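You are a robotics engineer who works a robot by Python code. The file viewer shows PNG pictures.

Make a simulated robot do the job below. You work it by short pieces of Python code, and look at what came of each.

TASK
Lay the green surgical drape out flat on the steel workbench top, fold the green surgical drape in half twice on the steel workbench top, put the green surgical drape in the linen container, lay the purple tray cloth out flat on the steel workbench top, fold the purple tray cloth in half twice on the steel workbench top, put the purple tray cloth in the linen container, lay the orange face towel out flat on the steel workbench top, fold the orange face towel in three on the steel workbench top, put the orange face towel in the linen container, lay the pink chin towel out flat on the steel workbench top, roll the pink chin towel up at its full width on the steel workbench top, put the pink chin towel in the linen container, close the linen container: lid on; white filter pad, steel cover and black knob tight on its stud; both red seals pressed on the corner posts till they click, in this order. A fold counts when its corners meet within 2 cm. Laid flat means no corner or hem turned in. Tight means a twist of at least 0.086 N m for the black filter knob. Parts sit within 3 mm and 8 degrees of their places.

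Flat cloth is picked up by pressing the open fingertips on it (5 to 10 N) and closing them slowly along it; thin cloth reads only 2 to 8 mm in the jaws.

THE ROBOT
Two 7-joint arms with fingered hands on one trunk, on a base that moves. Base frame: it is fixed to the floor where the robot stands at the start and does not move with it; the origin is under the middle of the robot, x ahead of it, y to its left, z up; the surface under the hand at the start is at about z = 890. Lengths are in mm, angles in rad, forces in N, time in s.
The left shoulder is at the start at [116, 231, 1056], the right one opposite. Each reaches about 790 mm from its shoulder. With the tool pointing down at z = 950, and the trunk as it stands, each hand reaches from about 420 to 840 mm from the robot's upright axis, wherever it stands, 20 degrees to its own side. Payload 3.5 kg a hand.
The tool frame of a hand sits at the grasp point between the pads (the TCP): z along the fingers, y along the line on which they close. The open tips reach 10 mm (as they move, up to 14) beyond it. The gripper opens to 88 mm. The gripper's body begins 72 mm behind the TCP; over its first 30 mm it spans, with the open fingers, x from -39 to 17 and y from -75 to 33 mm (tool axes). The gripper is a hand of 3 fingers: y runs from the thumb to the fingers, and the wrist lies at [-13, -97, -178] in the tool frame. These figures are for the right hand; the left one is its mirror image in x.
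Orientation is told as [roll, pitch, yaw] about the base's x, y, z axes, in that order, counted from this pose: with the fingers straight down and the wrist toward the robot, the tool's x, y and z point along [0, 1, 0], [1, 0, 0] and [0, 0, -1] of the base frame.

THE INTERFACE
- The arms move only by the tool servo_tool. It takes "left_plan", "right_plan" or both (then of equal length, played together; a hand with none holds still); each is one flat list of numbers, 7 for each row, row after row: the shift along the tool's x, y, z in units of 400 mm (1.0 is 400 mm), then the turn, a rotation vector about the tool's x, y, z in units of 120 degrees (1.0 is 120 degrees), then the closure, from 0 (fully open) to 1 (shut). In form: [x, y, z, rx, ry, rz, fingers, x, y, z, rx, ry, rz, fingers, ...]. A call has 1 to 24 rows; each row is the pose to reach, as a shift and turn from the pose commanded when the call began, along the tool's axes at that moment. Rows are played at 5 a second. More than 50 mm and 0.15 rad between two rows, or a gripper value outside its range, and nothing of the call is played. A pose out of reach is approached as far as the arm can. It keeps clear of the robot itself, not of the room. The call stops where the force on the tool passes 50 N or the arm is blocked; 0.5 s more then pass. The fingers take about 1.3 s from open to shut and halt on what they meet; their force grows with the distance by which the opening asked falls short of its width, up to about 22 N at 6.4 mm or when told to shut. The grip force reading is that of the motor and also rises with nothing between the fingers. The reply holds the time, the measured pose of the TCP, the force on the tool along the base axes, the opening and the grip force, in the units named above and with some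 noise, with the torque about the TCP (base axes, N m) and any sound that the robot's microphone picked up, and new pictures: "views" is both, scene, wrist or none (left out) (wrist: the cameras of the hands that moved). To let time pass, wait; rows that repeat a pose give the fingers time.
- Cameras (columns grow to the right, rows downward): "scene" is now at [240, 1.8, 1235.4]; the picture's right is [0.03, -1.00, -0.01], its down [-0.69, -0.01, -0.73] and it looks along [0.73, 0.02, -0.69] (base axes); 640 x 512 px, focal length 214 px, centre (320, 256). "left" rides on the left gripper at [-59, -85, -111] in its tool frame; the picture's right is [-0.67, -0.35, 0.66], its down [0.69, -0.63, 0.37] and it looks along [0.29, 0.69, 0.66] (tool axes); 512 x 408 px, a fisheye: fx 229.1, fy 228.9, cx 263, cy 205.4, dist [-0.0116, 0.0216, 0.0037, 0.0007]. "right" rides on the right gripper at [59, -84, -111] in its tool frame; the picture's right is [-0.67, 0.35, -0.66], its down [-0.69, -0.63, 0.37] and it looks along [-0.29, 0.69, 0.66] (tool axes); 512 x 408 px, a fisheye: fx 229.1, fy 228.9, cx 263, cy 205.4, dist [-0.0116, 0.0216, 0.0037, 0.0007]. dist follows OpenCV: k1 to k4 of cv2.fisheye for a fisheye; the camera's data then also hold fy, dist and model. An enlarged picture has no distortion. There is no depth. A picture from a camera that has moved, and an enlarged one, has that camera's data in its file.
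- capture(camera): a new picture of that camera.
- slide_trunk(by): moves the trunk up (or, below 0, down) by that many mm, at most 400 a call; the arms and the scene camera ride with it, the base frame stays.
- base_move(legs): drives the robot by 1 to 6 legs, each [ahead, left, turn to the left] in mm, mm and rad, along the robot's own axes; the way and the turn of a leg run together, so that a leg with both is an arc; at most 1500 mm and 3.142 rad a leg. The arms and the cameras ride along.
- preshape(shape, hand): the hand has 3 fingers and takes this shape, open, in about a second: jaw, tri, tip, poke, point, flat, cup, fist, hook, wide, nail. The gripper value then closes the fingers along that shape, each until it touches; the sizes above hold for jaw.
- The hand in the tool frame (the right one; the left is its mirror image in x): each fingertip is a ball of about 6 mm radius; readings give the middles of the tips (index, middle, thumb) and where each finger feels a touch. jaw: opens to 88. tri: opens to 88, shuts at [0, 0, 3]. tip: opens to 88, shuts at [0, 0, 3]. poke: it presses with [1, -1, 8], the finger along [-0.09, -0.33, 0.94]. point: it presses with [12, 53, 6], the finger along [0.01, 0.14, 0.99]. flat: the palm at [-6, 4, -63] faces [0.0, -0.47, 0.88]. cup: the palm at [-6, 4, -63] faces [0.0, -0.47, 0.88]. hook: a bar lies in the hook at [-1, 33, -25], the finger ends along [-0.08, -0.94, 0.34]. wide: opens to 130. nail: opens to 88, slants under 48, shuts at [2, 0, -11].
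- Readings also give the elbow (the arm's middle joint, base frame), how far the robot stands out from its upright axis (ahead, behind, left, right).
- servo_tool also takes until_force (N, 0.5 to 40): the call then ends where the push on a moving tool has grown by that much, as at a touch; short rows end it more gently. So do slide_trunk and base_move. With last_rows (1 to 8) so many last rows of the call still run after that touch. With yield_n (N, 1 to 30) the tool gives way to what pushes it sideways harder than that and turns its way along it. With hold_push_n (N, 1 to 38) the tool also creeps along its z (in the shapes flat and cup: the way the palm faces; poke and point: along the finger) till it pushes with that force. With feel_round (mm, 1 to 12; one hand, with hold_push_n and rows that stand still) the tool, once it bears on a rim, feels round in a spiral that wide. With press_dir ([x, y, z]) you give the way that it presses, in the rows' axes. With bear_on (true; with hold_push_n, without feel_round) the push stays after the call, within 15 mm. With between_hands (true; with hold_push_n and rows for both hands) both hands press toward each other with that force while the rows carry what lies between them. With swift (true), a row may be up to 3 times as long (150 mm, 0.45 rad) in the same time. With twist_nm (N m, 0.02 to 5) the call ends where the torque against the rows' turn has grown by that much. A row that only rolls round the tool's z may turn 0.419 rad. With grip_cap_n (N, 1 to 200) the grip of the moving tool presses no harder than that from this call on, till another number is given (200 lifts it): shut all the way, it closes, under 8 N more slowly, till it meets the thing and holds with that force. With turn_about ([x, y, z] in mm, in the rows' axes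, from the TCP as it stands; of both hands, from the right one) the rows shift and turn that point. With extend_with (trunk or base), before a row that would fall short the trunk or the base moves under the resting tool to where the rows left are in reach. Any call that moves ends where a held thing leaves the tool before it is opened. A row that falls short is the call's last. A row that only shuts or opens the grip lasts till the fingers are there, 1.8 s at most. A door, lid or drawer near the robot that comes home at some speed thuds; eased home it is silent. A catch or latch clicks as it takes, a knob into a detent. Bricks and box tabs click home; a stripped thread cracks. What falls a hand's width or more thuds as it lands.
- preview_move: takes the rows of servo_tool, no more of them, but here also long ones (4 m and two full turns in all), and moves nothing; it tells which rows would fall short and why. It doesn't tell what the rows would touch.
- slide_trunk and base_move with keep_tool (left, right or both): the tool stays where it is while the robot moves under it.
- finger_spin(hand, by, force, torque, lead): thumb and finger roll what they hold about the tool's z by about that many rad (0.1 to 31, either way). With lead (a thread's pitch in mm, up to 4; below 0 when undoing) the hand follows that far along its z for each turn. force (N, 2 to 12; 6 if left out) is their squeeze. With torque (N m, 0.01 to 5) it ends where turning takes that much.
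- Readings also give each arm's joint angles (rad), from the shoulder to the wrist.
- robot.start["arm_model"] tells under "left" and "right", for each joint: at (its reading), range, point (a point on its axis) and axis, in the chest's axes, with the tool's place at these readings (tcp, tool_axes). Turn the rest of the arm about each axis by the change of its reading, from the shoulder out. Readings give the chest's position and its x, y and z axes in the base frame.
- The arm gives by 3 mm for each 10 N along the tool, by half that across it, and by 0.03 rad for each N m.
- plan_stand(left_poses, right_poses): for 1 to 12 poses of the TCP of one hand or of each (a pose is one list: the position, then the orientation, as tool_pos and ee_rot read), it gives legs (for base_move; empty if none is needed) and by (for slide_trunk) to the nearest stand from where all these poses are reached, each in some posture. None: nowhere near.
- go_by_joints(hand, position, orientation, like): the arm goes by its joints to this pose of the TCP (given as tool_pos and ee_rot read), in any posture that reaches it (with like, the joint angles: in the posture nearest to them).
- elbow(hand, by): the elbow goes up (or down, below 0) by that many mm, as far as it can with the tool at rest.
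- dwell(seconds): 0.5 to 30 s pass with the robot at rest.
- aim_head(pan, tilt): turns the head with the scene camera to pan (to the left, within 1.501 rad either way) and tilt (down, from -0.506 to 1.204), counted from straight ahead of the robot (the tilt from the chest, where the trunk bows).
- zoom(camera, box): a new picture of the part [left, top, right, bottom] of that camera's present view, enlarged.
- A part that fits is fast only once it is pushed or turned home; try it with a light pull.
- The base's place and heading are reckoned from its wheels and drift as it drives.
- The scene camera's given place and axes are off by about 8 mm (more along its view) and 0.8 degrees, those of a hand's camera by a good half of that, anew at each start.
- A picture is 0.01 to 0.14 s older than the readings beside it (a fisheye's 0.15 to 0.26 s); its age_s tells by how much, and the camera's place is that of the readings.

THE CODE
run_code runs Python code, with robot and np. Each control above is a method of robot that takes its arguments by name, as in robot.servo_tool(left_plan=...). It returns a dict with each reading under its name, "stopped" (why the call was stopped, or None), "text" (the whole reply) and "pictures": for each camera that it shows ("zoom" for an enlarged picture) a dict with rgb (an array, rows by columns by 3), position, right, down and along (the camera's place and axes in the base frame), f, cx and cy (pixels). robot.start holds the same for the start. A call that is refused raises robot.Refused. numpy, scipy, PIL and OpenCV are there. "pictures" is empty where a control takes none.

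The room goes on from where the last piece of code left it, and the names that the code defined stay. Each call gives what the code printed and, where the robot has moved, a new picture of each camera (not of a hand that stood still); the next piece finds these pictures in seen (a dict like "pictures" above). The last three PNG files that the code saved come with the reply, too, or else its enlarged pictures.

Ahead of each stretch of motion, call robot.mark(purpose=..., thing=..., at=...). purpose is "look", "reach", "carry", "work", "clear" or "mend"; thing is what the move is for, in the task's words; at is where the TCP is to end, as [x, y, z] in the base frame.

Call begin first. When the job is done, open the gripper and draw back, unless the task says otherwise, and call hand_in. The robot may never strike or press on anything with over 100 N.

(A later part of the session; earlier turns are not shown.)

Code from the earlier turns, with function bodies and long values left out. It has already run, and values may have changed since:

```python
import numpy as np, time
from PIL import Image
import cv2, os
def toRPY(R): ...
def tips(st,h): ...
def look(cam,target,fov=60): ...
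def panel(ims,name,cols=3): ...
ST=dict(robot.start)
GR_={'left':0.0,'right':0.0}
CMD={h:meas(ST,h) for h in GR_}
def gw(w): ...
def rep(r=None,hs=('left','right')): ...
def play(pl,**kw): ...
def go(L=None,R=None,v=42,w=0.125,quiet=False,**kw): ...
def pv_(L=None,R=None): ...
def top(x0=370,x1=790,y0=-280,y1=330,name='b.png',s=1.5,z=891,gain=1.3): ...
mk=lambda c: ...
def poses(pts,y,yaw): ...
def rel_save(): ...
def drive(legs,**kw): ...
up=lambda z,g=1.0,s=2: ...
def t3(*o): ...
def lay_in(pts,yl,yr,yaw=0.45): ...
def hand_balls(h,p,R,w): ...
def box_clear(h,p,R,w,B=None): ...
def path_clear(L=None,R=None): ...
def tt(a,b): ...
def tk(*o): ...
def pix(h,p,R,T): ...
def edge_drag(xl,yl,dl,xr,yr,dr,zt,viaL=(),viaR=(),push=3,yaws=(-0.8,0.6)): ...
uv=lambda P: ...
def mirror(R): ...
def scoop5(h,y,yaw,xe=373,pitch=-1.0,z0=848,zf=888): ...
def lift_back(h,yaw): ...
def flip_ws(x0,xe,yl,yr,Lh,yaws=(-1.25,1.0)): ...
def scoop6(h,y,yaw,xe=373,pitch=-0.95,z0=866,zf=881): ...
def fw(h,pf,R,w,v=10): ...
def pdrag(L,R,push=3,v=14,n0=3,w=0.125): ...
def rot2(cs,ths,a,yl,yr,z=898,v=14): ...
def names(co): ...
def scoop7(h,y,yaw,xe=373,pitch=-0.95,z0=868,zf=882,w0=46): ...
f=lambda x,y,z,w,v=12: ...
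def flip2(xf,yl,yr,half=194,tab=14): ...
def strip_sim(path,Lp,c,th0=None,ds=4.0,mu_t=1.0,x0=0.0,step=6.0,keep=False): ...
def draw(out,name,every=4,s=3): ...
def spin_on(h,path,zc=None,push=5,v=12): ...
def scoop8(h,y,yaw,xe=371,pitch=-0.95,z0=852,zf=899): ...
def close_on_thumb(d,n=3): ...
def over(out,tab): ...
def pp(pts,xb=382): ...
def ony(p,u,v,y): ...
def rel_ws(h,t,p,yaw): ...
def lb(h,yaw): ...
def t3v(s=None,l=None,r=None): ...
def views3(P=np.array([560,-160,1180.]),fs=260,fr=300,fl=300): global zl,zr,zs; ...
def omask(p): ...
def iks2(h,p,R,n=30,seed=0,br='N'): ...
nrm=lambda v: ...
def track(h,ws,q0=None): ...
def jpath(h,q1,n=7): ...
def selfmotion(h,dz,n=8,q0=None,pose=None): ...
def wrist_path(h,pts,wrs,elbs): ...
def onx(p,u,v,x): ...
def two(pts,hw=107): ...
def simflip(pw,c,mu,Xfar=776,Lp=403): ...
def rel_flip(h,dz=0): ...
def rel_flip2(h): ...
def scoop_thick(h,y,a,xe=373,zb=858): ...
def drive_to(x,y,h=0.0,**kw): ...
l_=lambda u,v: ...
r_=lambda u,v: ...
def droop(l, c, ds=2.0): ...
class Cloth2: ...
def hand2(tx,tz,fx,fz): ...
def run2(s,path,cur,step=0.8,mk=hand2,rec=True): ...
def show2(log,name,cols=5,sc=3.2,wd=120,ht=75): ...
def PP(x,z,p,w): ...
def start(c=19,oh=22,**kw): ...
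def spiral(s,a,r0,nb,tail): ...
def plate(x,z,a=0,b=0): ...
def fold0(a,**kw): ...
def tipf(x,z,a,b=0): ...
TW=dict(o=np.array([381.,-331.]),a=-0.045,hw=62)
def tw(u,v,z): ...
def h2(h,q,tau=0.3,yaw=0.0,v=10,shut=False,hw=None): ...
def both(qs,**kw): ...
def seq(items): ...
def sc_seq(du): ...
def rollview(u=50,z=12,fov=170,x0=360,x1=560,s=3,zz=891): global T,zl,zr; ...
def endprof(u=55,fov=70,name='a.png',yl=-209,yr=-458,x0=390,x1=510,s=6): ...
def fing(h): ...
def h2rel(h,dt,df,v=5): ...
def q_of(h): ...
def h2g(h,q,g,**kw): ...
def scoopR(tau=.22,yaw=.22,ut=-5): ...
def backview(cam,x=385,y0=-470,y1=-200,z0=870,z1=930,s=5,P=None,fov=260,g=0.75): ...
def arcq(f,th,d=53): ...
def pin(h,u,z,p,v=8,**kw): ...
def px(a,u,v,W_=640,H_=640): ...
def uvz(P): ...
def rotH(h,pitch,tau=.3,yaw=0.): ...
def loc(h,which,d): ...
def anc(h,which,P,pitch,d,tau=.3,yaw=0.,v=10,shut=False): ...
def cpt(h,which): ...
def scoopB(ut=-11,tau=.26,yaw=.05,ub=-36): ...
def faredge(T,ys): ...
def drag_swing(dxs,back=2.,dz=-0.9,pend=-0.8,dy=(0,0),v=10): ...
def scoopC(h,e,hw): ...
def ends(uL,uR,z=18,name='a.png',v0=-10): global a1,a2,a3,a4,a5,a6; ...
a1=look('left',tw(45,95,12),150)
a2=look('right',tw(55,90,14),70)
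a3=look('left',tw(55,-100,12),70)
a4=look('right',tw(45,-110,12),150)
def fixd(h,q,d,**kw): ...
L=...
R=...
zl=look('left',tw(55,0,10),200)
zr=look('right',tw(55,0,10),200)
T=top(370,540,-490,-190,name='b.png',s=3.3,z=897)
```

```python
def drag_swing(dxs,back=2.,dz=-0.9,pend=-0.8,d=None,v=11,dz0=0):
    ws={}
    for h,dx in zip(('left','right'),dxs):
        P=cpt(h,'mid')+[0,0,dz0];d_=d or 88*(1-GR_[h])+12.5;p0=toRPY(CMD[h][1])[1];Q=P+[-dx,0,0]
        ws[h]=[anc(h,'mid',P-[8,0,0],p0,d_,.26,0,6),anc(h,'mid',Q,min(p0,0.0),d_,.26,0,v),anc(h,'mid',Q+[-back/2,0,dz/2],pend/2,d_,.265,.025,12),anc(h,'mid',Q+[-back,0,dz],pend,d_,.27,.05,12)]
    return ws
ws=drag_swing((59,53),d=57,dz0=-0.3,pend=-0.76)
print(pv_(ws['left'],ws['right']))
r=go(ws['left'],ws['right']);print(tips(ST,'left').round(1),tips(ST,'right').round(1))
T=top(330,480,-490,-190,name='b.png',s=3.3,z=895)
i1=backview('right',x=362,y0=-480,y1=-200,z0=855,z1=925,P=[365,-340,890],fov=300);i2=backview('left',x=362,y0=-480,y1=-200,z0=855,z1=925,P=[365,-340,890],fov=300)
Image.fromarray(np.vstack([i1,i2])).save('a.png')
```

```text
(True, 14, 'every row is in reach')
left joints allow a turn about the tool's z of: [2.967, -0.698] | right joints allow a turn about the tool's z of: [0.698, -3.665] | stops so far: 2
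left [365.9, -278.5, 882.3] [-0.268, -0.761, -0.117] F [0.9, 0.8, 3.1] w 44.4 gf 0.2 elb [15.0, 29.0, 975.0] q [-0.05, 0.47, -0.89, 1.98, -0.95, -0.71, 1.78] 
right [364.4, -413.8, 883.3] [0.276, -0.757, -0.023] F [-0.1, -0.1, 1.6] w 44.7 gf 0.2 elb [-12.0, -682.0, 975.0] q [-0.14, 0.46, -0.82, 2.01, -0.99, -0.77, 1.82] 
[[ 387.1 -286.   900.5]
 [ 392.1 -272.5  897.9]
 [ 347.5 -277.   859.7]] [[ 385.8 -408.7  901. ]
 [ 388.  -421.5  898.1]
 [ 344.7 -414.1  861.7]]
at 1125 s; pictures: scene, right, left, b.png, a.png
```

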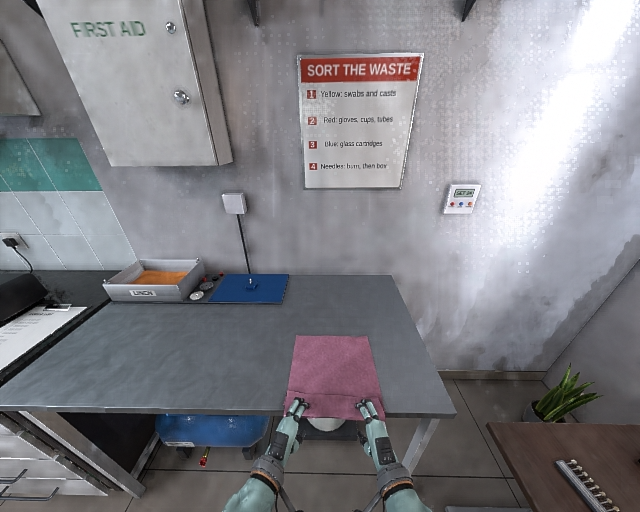

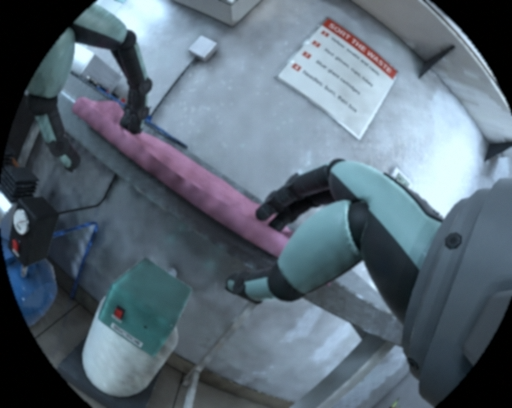

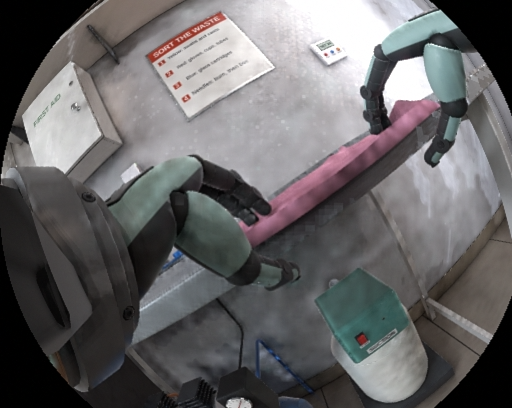

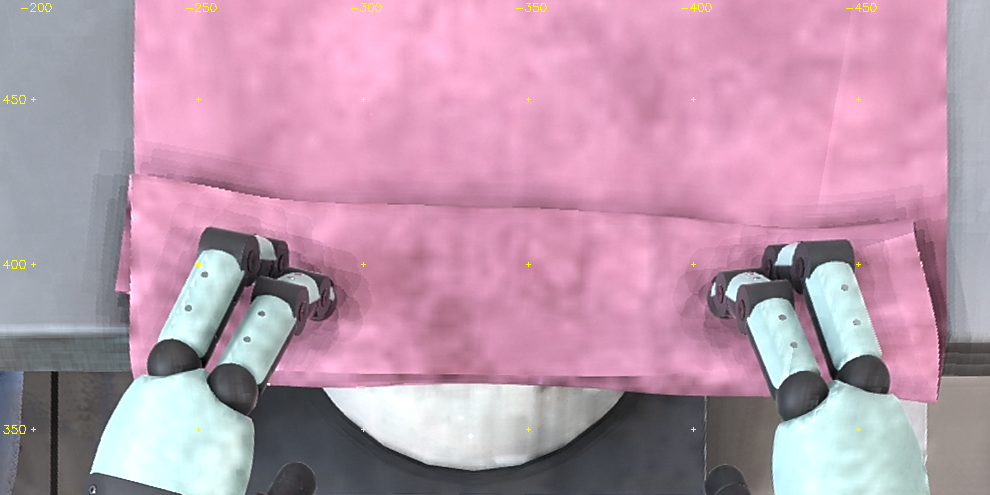

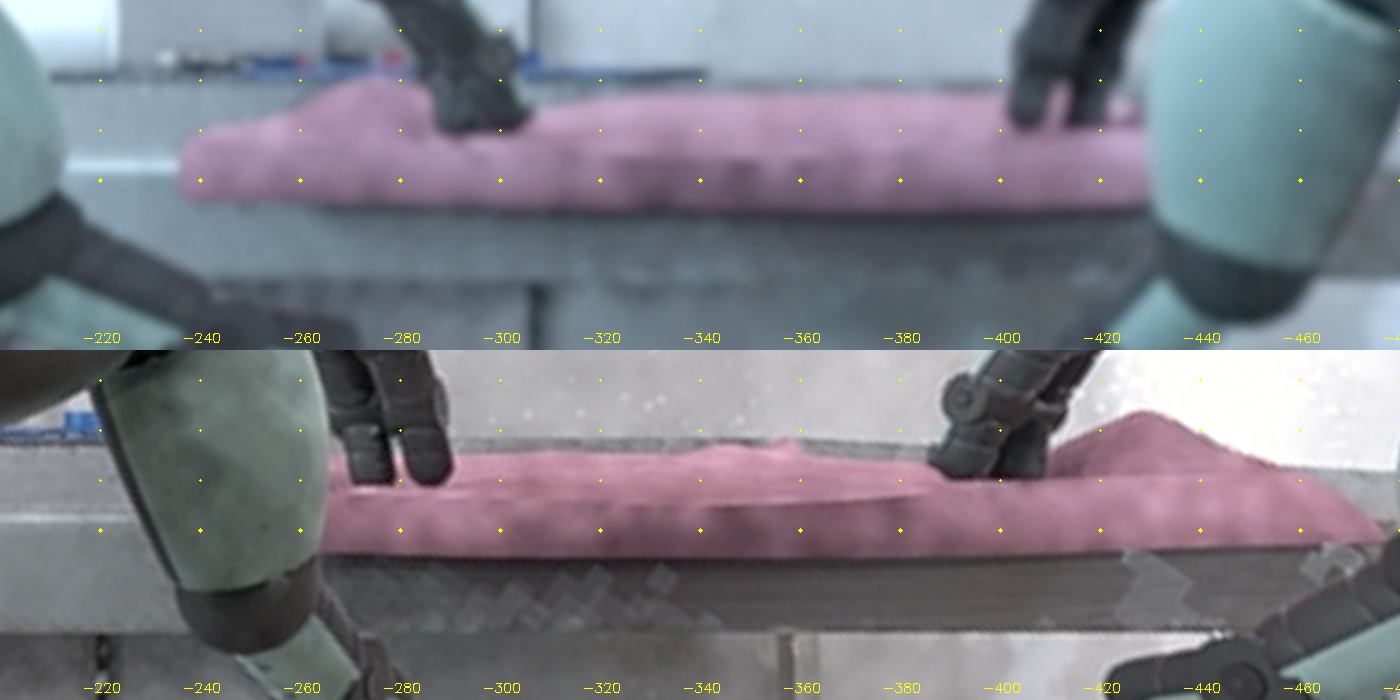

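```python
TW.update(o=np.array([381.,-352.5]),a=-0.015,hw=68)
k1=dict(tau=.27,yaw=.05)
def scoopD(h,e,hw0):
    return [fixd(h,np.array([-25,-24,16,16])+[e,0,e,0],57,v=8,hw=hw0,**k1),fixd(h,np.array([-13,-17,27,23])+[e,0,e,0],57,v=9,hw=(hw0+TW['hw'])/2,**k1),
            h2(h,np.array([-9.5,-6,19,28])+[e,0,e,0],v=9,**k1),h2(h,np.array([-8.5,2,10,25])+[e,0,e,0],v=6,**k1)]
r=go(scoopD('left',-1,73),scoopD('right',-0.8,63));print(fing('left'),fing('right'))
T=top(330,480,-500,-200,name='b.png',s=3.3,z=900)
a1=look('left',tw(-6,68,8),130);a4=look('right',tw(-6,-68,8),130);a2=look('right',tw(-6,68,8),80);a3=look('left',tw(-6,-68,8),80)
panel([cv2.resize(np.array(up(a,0.7,1.2)),(650,650)) for a in (a1,a2,a3,a4)],'a.png',2)
```

```text
left joints allow a turn about the tool's z of: [3.142, -0.698] | right joints allow a turn about the tool's z of: [0.873, -3.665] | stops so far: 2
left [381.2, -282.6, 902.9] [-0.259, -0.889, -0.073] F [0.2, 0.0, 0.0] w 22.7 gf 0.0 elb [12.0, 12.0, 965.0] q [-0.05, 0.4, -0.87, 1.94, -1.18, -0.73, 1.91] 
right [379.1, -422.4, 902.5] [0.272, -0.894, 0.033] F [0.7, 0.0, -0.7] w 23.7 gf 0.3 elb [-8.0, -694.0, 976.0] q [-0.12, 0.49, -0.79, 1.99, -1.23, -0.68, 2.0] 
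[[ 11.7  63.8  25.3]
 [ 13.4  77.5  22.8]
 [-10.5  69.3  -2.9]] [[ 11.1 -63.3  24.6]
 [ 14.7 -77.   23.1]
 [-10.9 -69.8  -4. ]]
at 1127 s; pictures: scene, right, left, b.png, a.png
```

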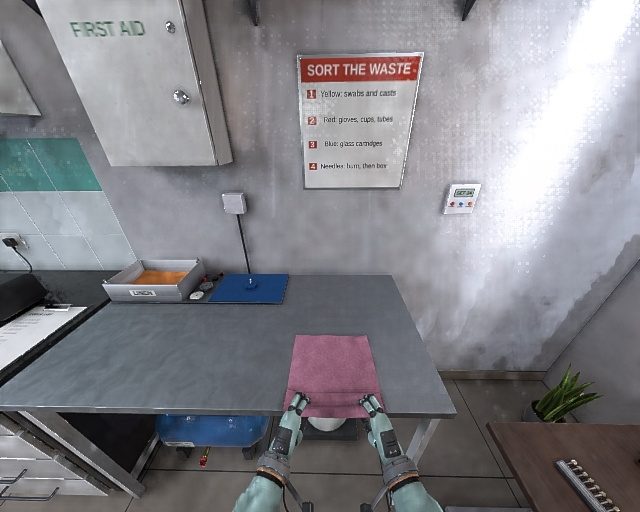

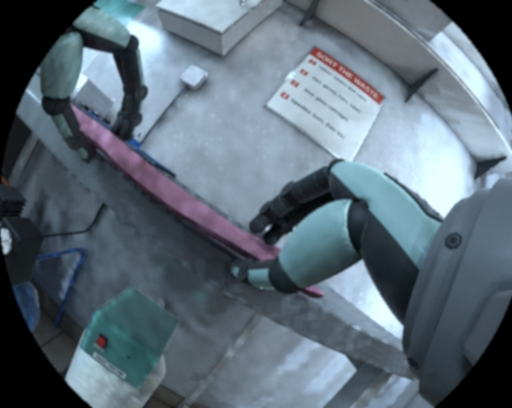

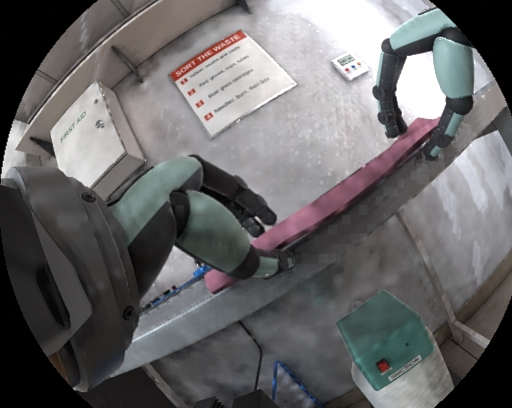

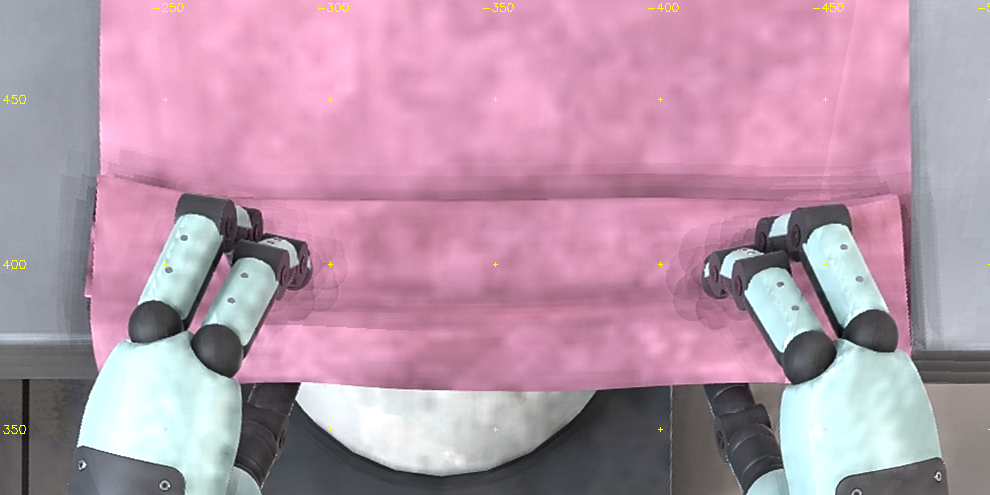

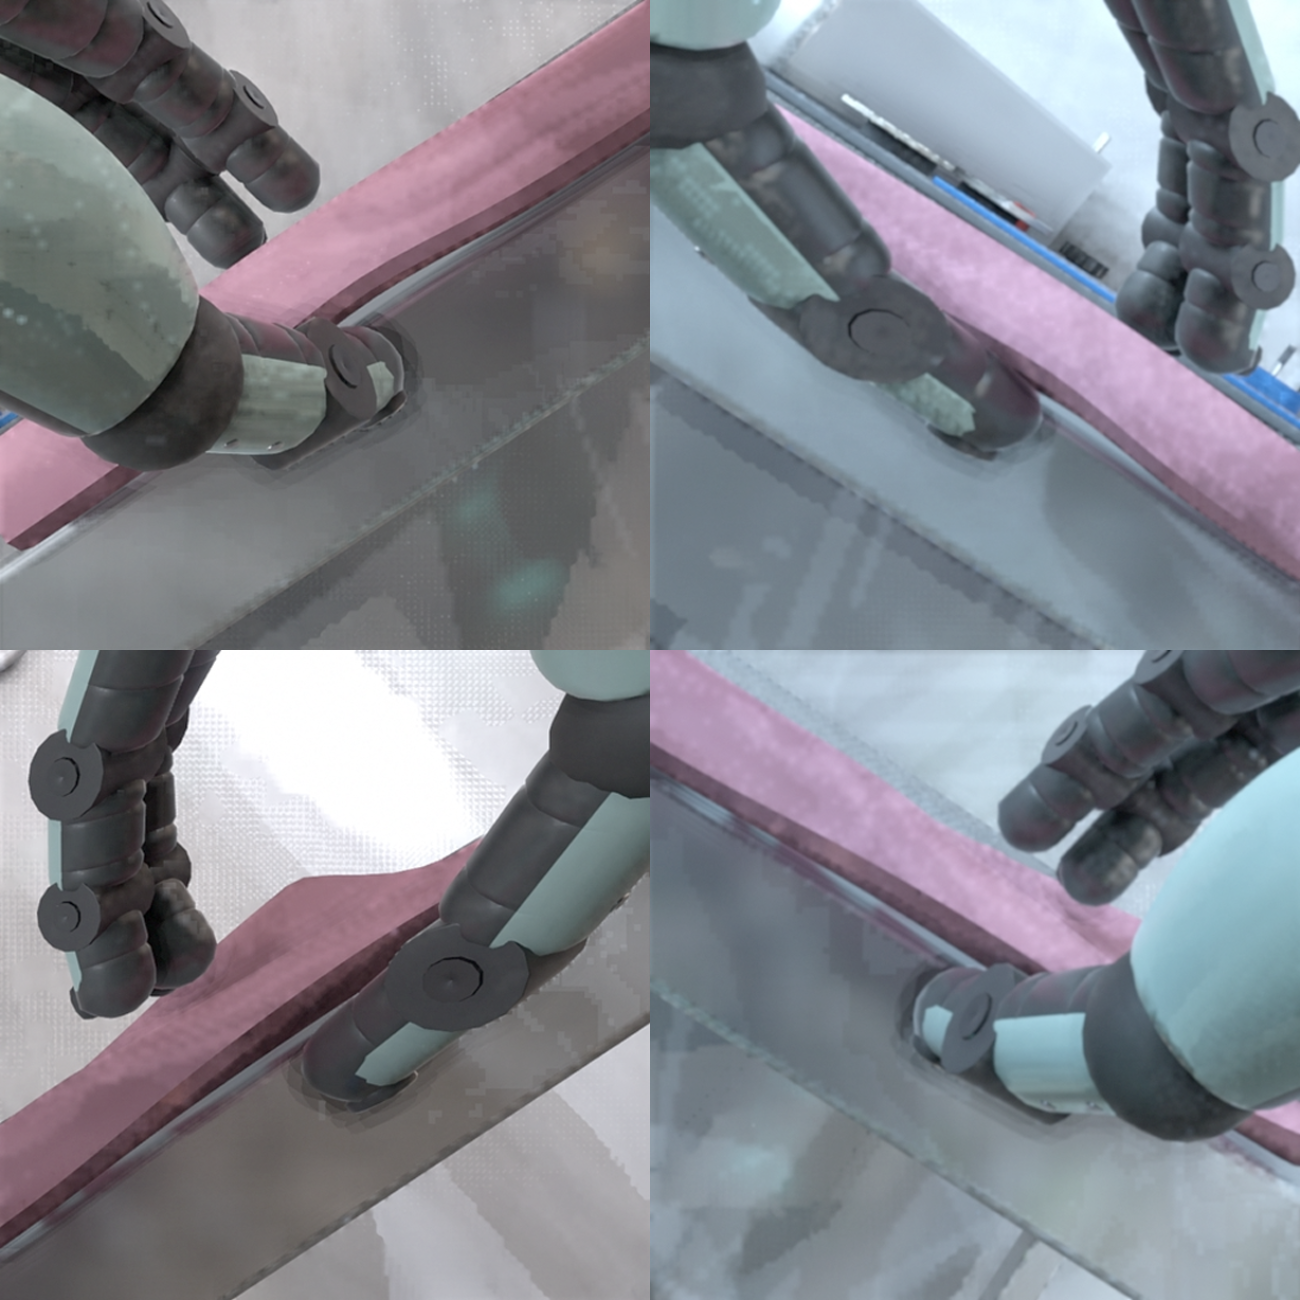

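```python
pl={}
for h,s_ in(('left',[-2.5,0,0.5]),('right',[-1.5,0,0.5])):
    p,Rm=CMD[h];pl[h]=[(p+s_,Rm,1.0)]*4
r=play(pl);rep(r,['left','right']);print(fing('left'),fing('right'))
T=top(330,640,-500,-200,name='b.png',s=3,z=891);print(faredge(T,[-260,-290,-350,-420,-450]))
a1=look('left',tw(-6,68,8),130);a4=look('right',tw(-6,-68,8),130);a2=look('right',tw(-6,68,8),80);a3=look('left',tw(-6,-68,8),80)
panel([cv2.resize(np.array(up(a,0.7,1.2)),(650,650)) for a in (a1,a2,a3,a4)],'a.png',2)
```

```text
left joints allow a turn about the tool's z of: [3.142, -0.524] | right joints allow a turn about the tool's z of: [0.873, -3.665] | stops so far: 2
left [377.8, -281.5, 902.3] [-0.259, -0.889, -0.073] F [0.8, -0.3, 1.4] w 0.0 gf 11.4 elb [11.0, 12.0, 970.0] q [-0.06, 0.41, -0.87, 1.95, -1.18, -0.73, 1.91] 
right [377.1, -422.8, 903.0] [0.272, -0.894, 0.031] F [0.6, 0.5, 0.0] w 0.1 gf 10.6 elb [-5.0, -691.0, 975.0] q [-0.12, 0.5, -0.79, 2.0, -1.23, -0.68, 1.99] 
[[-2.  64.  14.5]
 [ 3.7 78.7 10.3]
 [-9.3 69.5  2.7]] [[  0.9 -63.9  15. ]
 [  4.4 -77.7  10.6]
 [ -5.2 -69.4   4.5]]
[np.float64(607.0), np.float64(606.0), np.float64(608.7), np.float64(608.0), np.float64(609.7)]
at 1128 s; pictures: scene, right, left, b.png, a.png
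```

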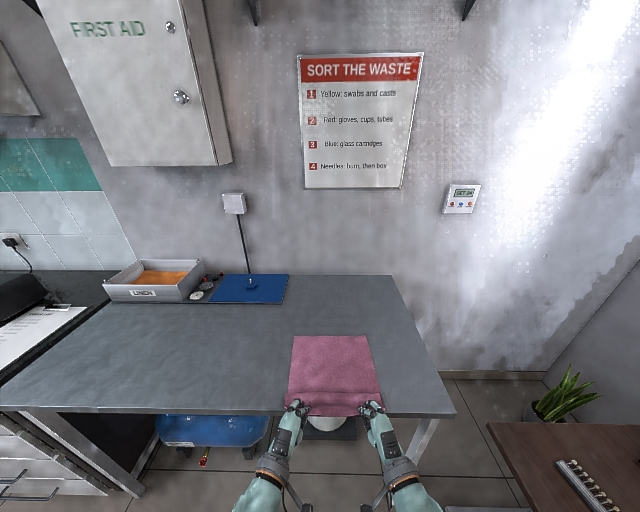

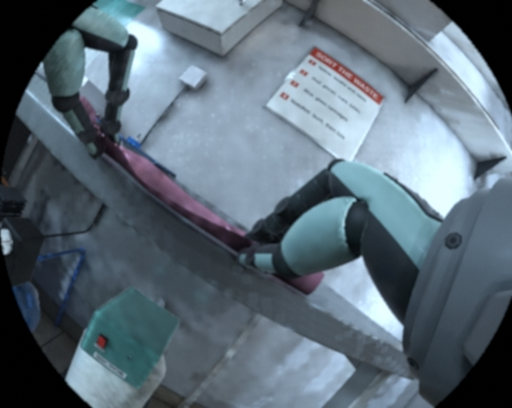

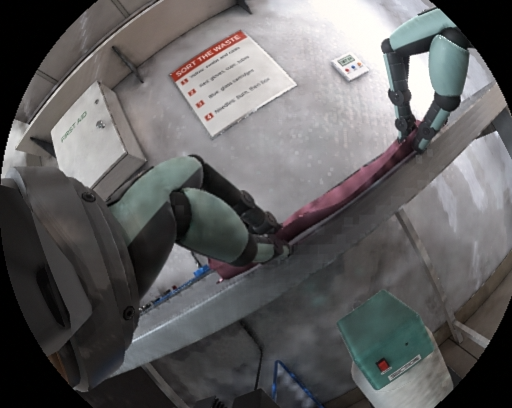

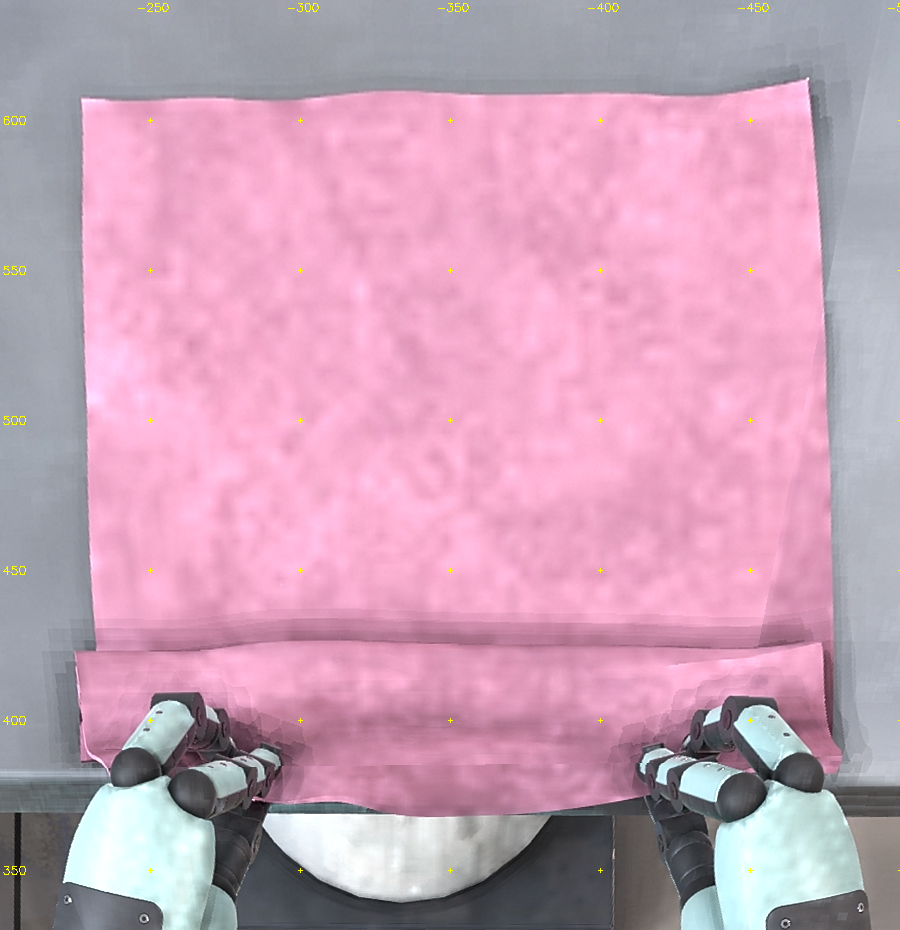

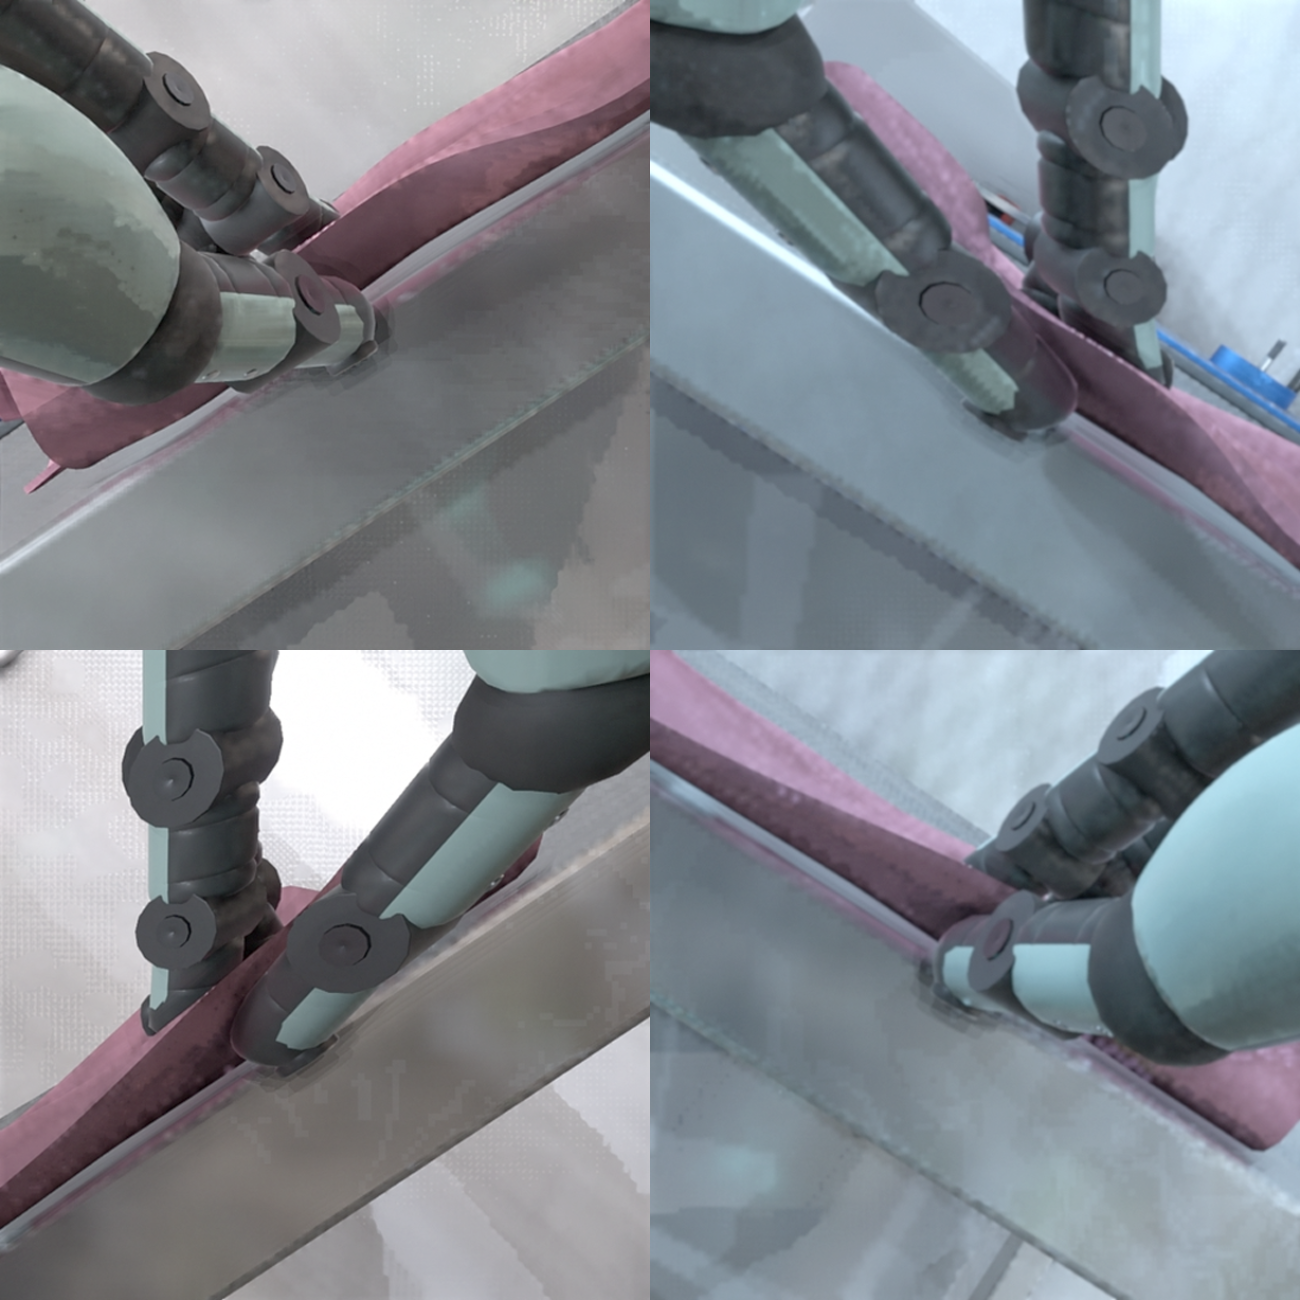

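```python
TW.update(o=np.array([381.,-352.3]),a=0.01,hw=70.6)
robot.mark(purpose='work',thing='pink chin towel',at=tw(74,0,30).round().tolist())
path=((10,26,-.5,.03,71),(27,41,-.15,0,71.5),(47,48,.2,0,71.5),(64,43,.5,0,71.5))
L=[pin('left',u,z,p,tau=.25,yaw=y_,hw=hw_,v=10) for u,z,p,y_,hw_ in path]
R=[pin('right',u,z,p,tau=.25,yaw=y_,hw=hw_,v=10) for u,z,p,y_,hw_ in path]
r=go(L,R)
print(fing('left'),fing('right'))
ends(55,55,z=22,v0=0)
T=top(370,640,-500,-200,name='b.png',s=3,z=905)
```

```text
left joints allow a turn about the tool's z of: [2.094, -1.571] | right joints allow a turn about the tool's z of: [1.571, -2.269] | stops so far: 2
left [446.9, -280.5, 934.0] [-0.254, 0.502, 0.001] F [0.2, -3.1, -0.2] w 0.0 gf 12.7 elb [229.0, -58.0, 1024.0] q [0.66, 0.23, -0.45, 1.64, 1.37, -2.23, 1.67] 
right [448.0, -421.1, 934.2] [0.264, 0.499, 0.021] F [0.0, 3.1, -0.9] w 0.1 gf 12.5 elb [226.0, -641.0, 1029.0] q [0.63, 0.36, -0.43, 1.69, 1.45, -2.18, 1.6] 
[[68.2 64.4 42.6]
 [64.2 79.7 38.3]
 [56.9 69.  47.2]] [[ 66.9 -62.4  43.7]
 [ 64.3 -77.2  37.8]
 [ 56.5 -68.5  45.8]]
at 1131 s; pictures: scene, right, left, a.png, b.png
```

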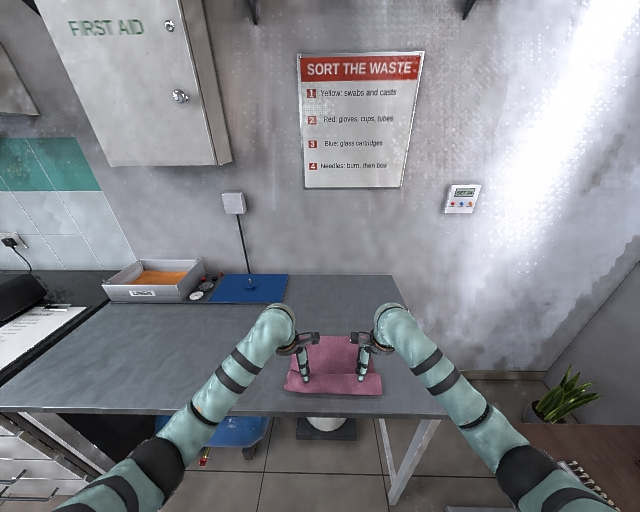

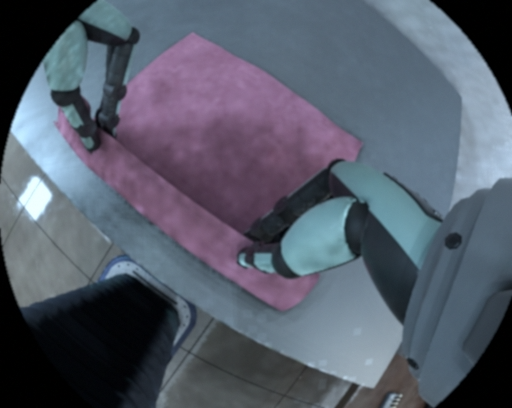

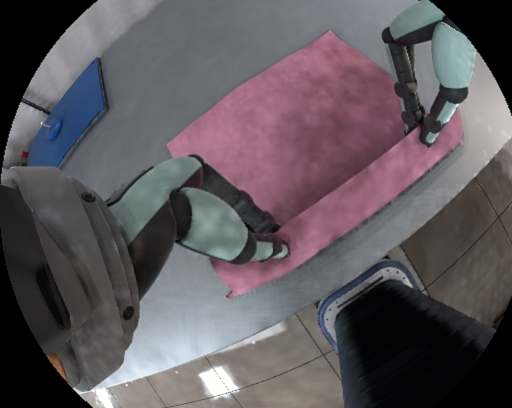

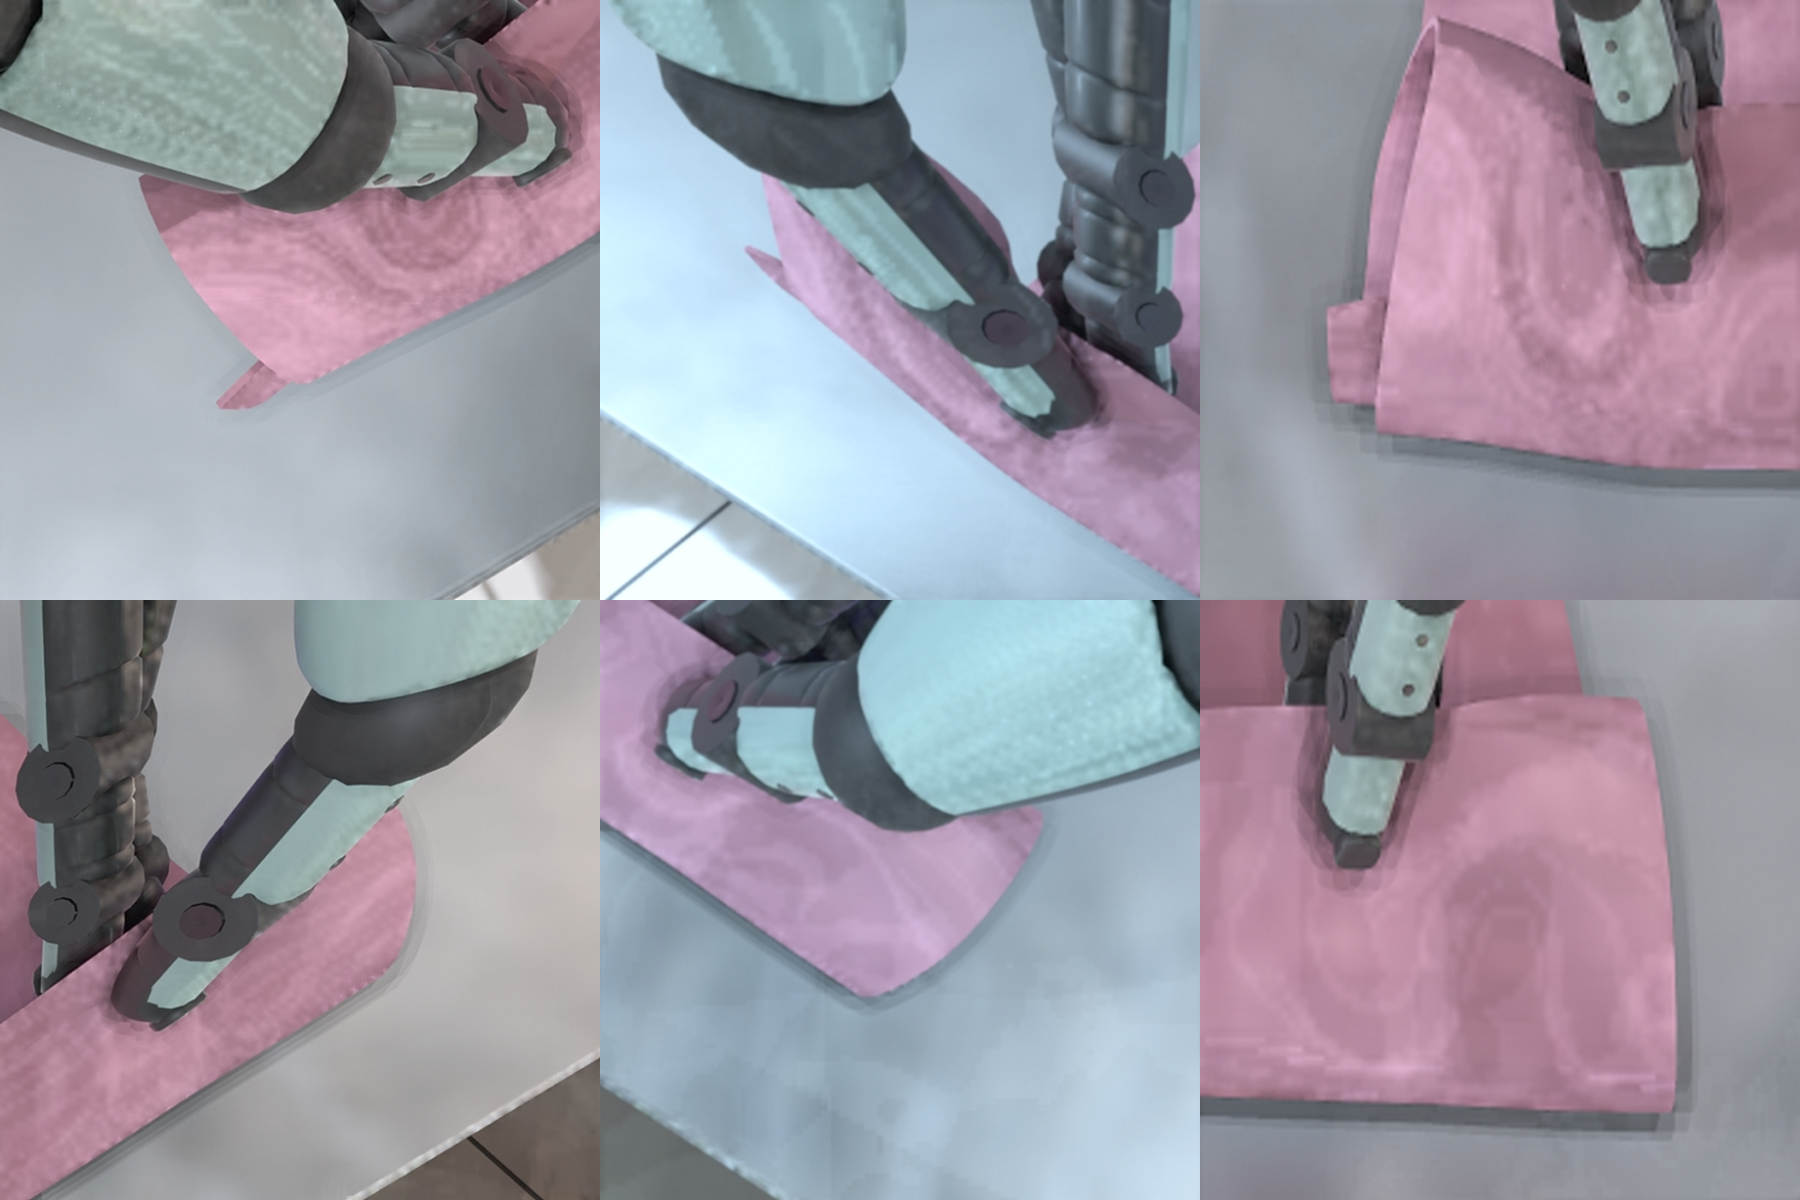

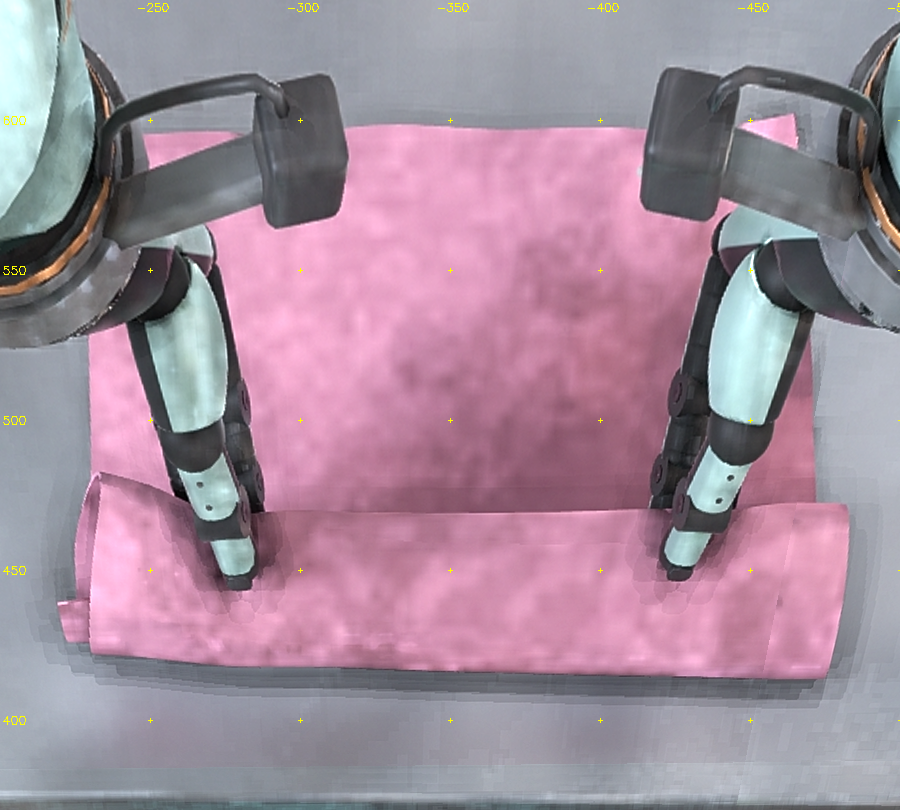

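```python
path=((71,35,.6,0,71),(73,27,.64,0,71))
L=[pin('left',u,z,p,tau=.25,yaw=y_,hw=hw_,v=6) for u,z,p,y_,hw_ in path]
R=[pin('right',u,z,p,tau=.25,yaw=y_,hw=hw_,v=6) for u,z,p,y_,hw_ in path]
r=go(L,R)
print(fing('left'),fing('right'))
ends(62,62,z=18,v0=0)
T=top(380,540,-500,-200,name='b.png',s=3.3,z=905)
```

```text
left joints allow a turn about the tool's z of: [1.745, -1.396] | right joints allow a turn about the tool's z of: [1.571, -1.745] | stops so far: 2
left [456.1, -278.7, 917.2] [-0.25, 0.641, 0.008] F [1.1, -2.1, 0.2] w 0.0 gf 13.7 elb [250.0, -59.0, 1040.0] q [0.74, 0.24, -0.48, 1.44, 1.48, -2.18, 1.65] 
right [458.1, -421.6, 916.6] [0.261, 0.638, 0.018] F [0.0, 3.0, -0.4] w 0.1 gf 13.1 elb [242.0, -626.0, 1043.0] q [0.7, 0.33, -0.44, 1.48, 1.53, -2.2, 1.57] 
[[77.1 66.1 25.5]
 [72.4 81.4 22. ]
 [66.5 70.6 31.8]] [[ 76.8 -63.   26. ]
 [ 73.4 -77.8  20.6]
 [ 67.6 -68.7  30.6]]
at 1133 s; pictures: scene, right, left, a.png, b.png
```

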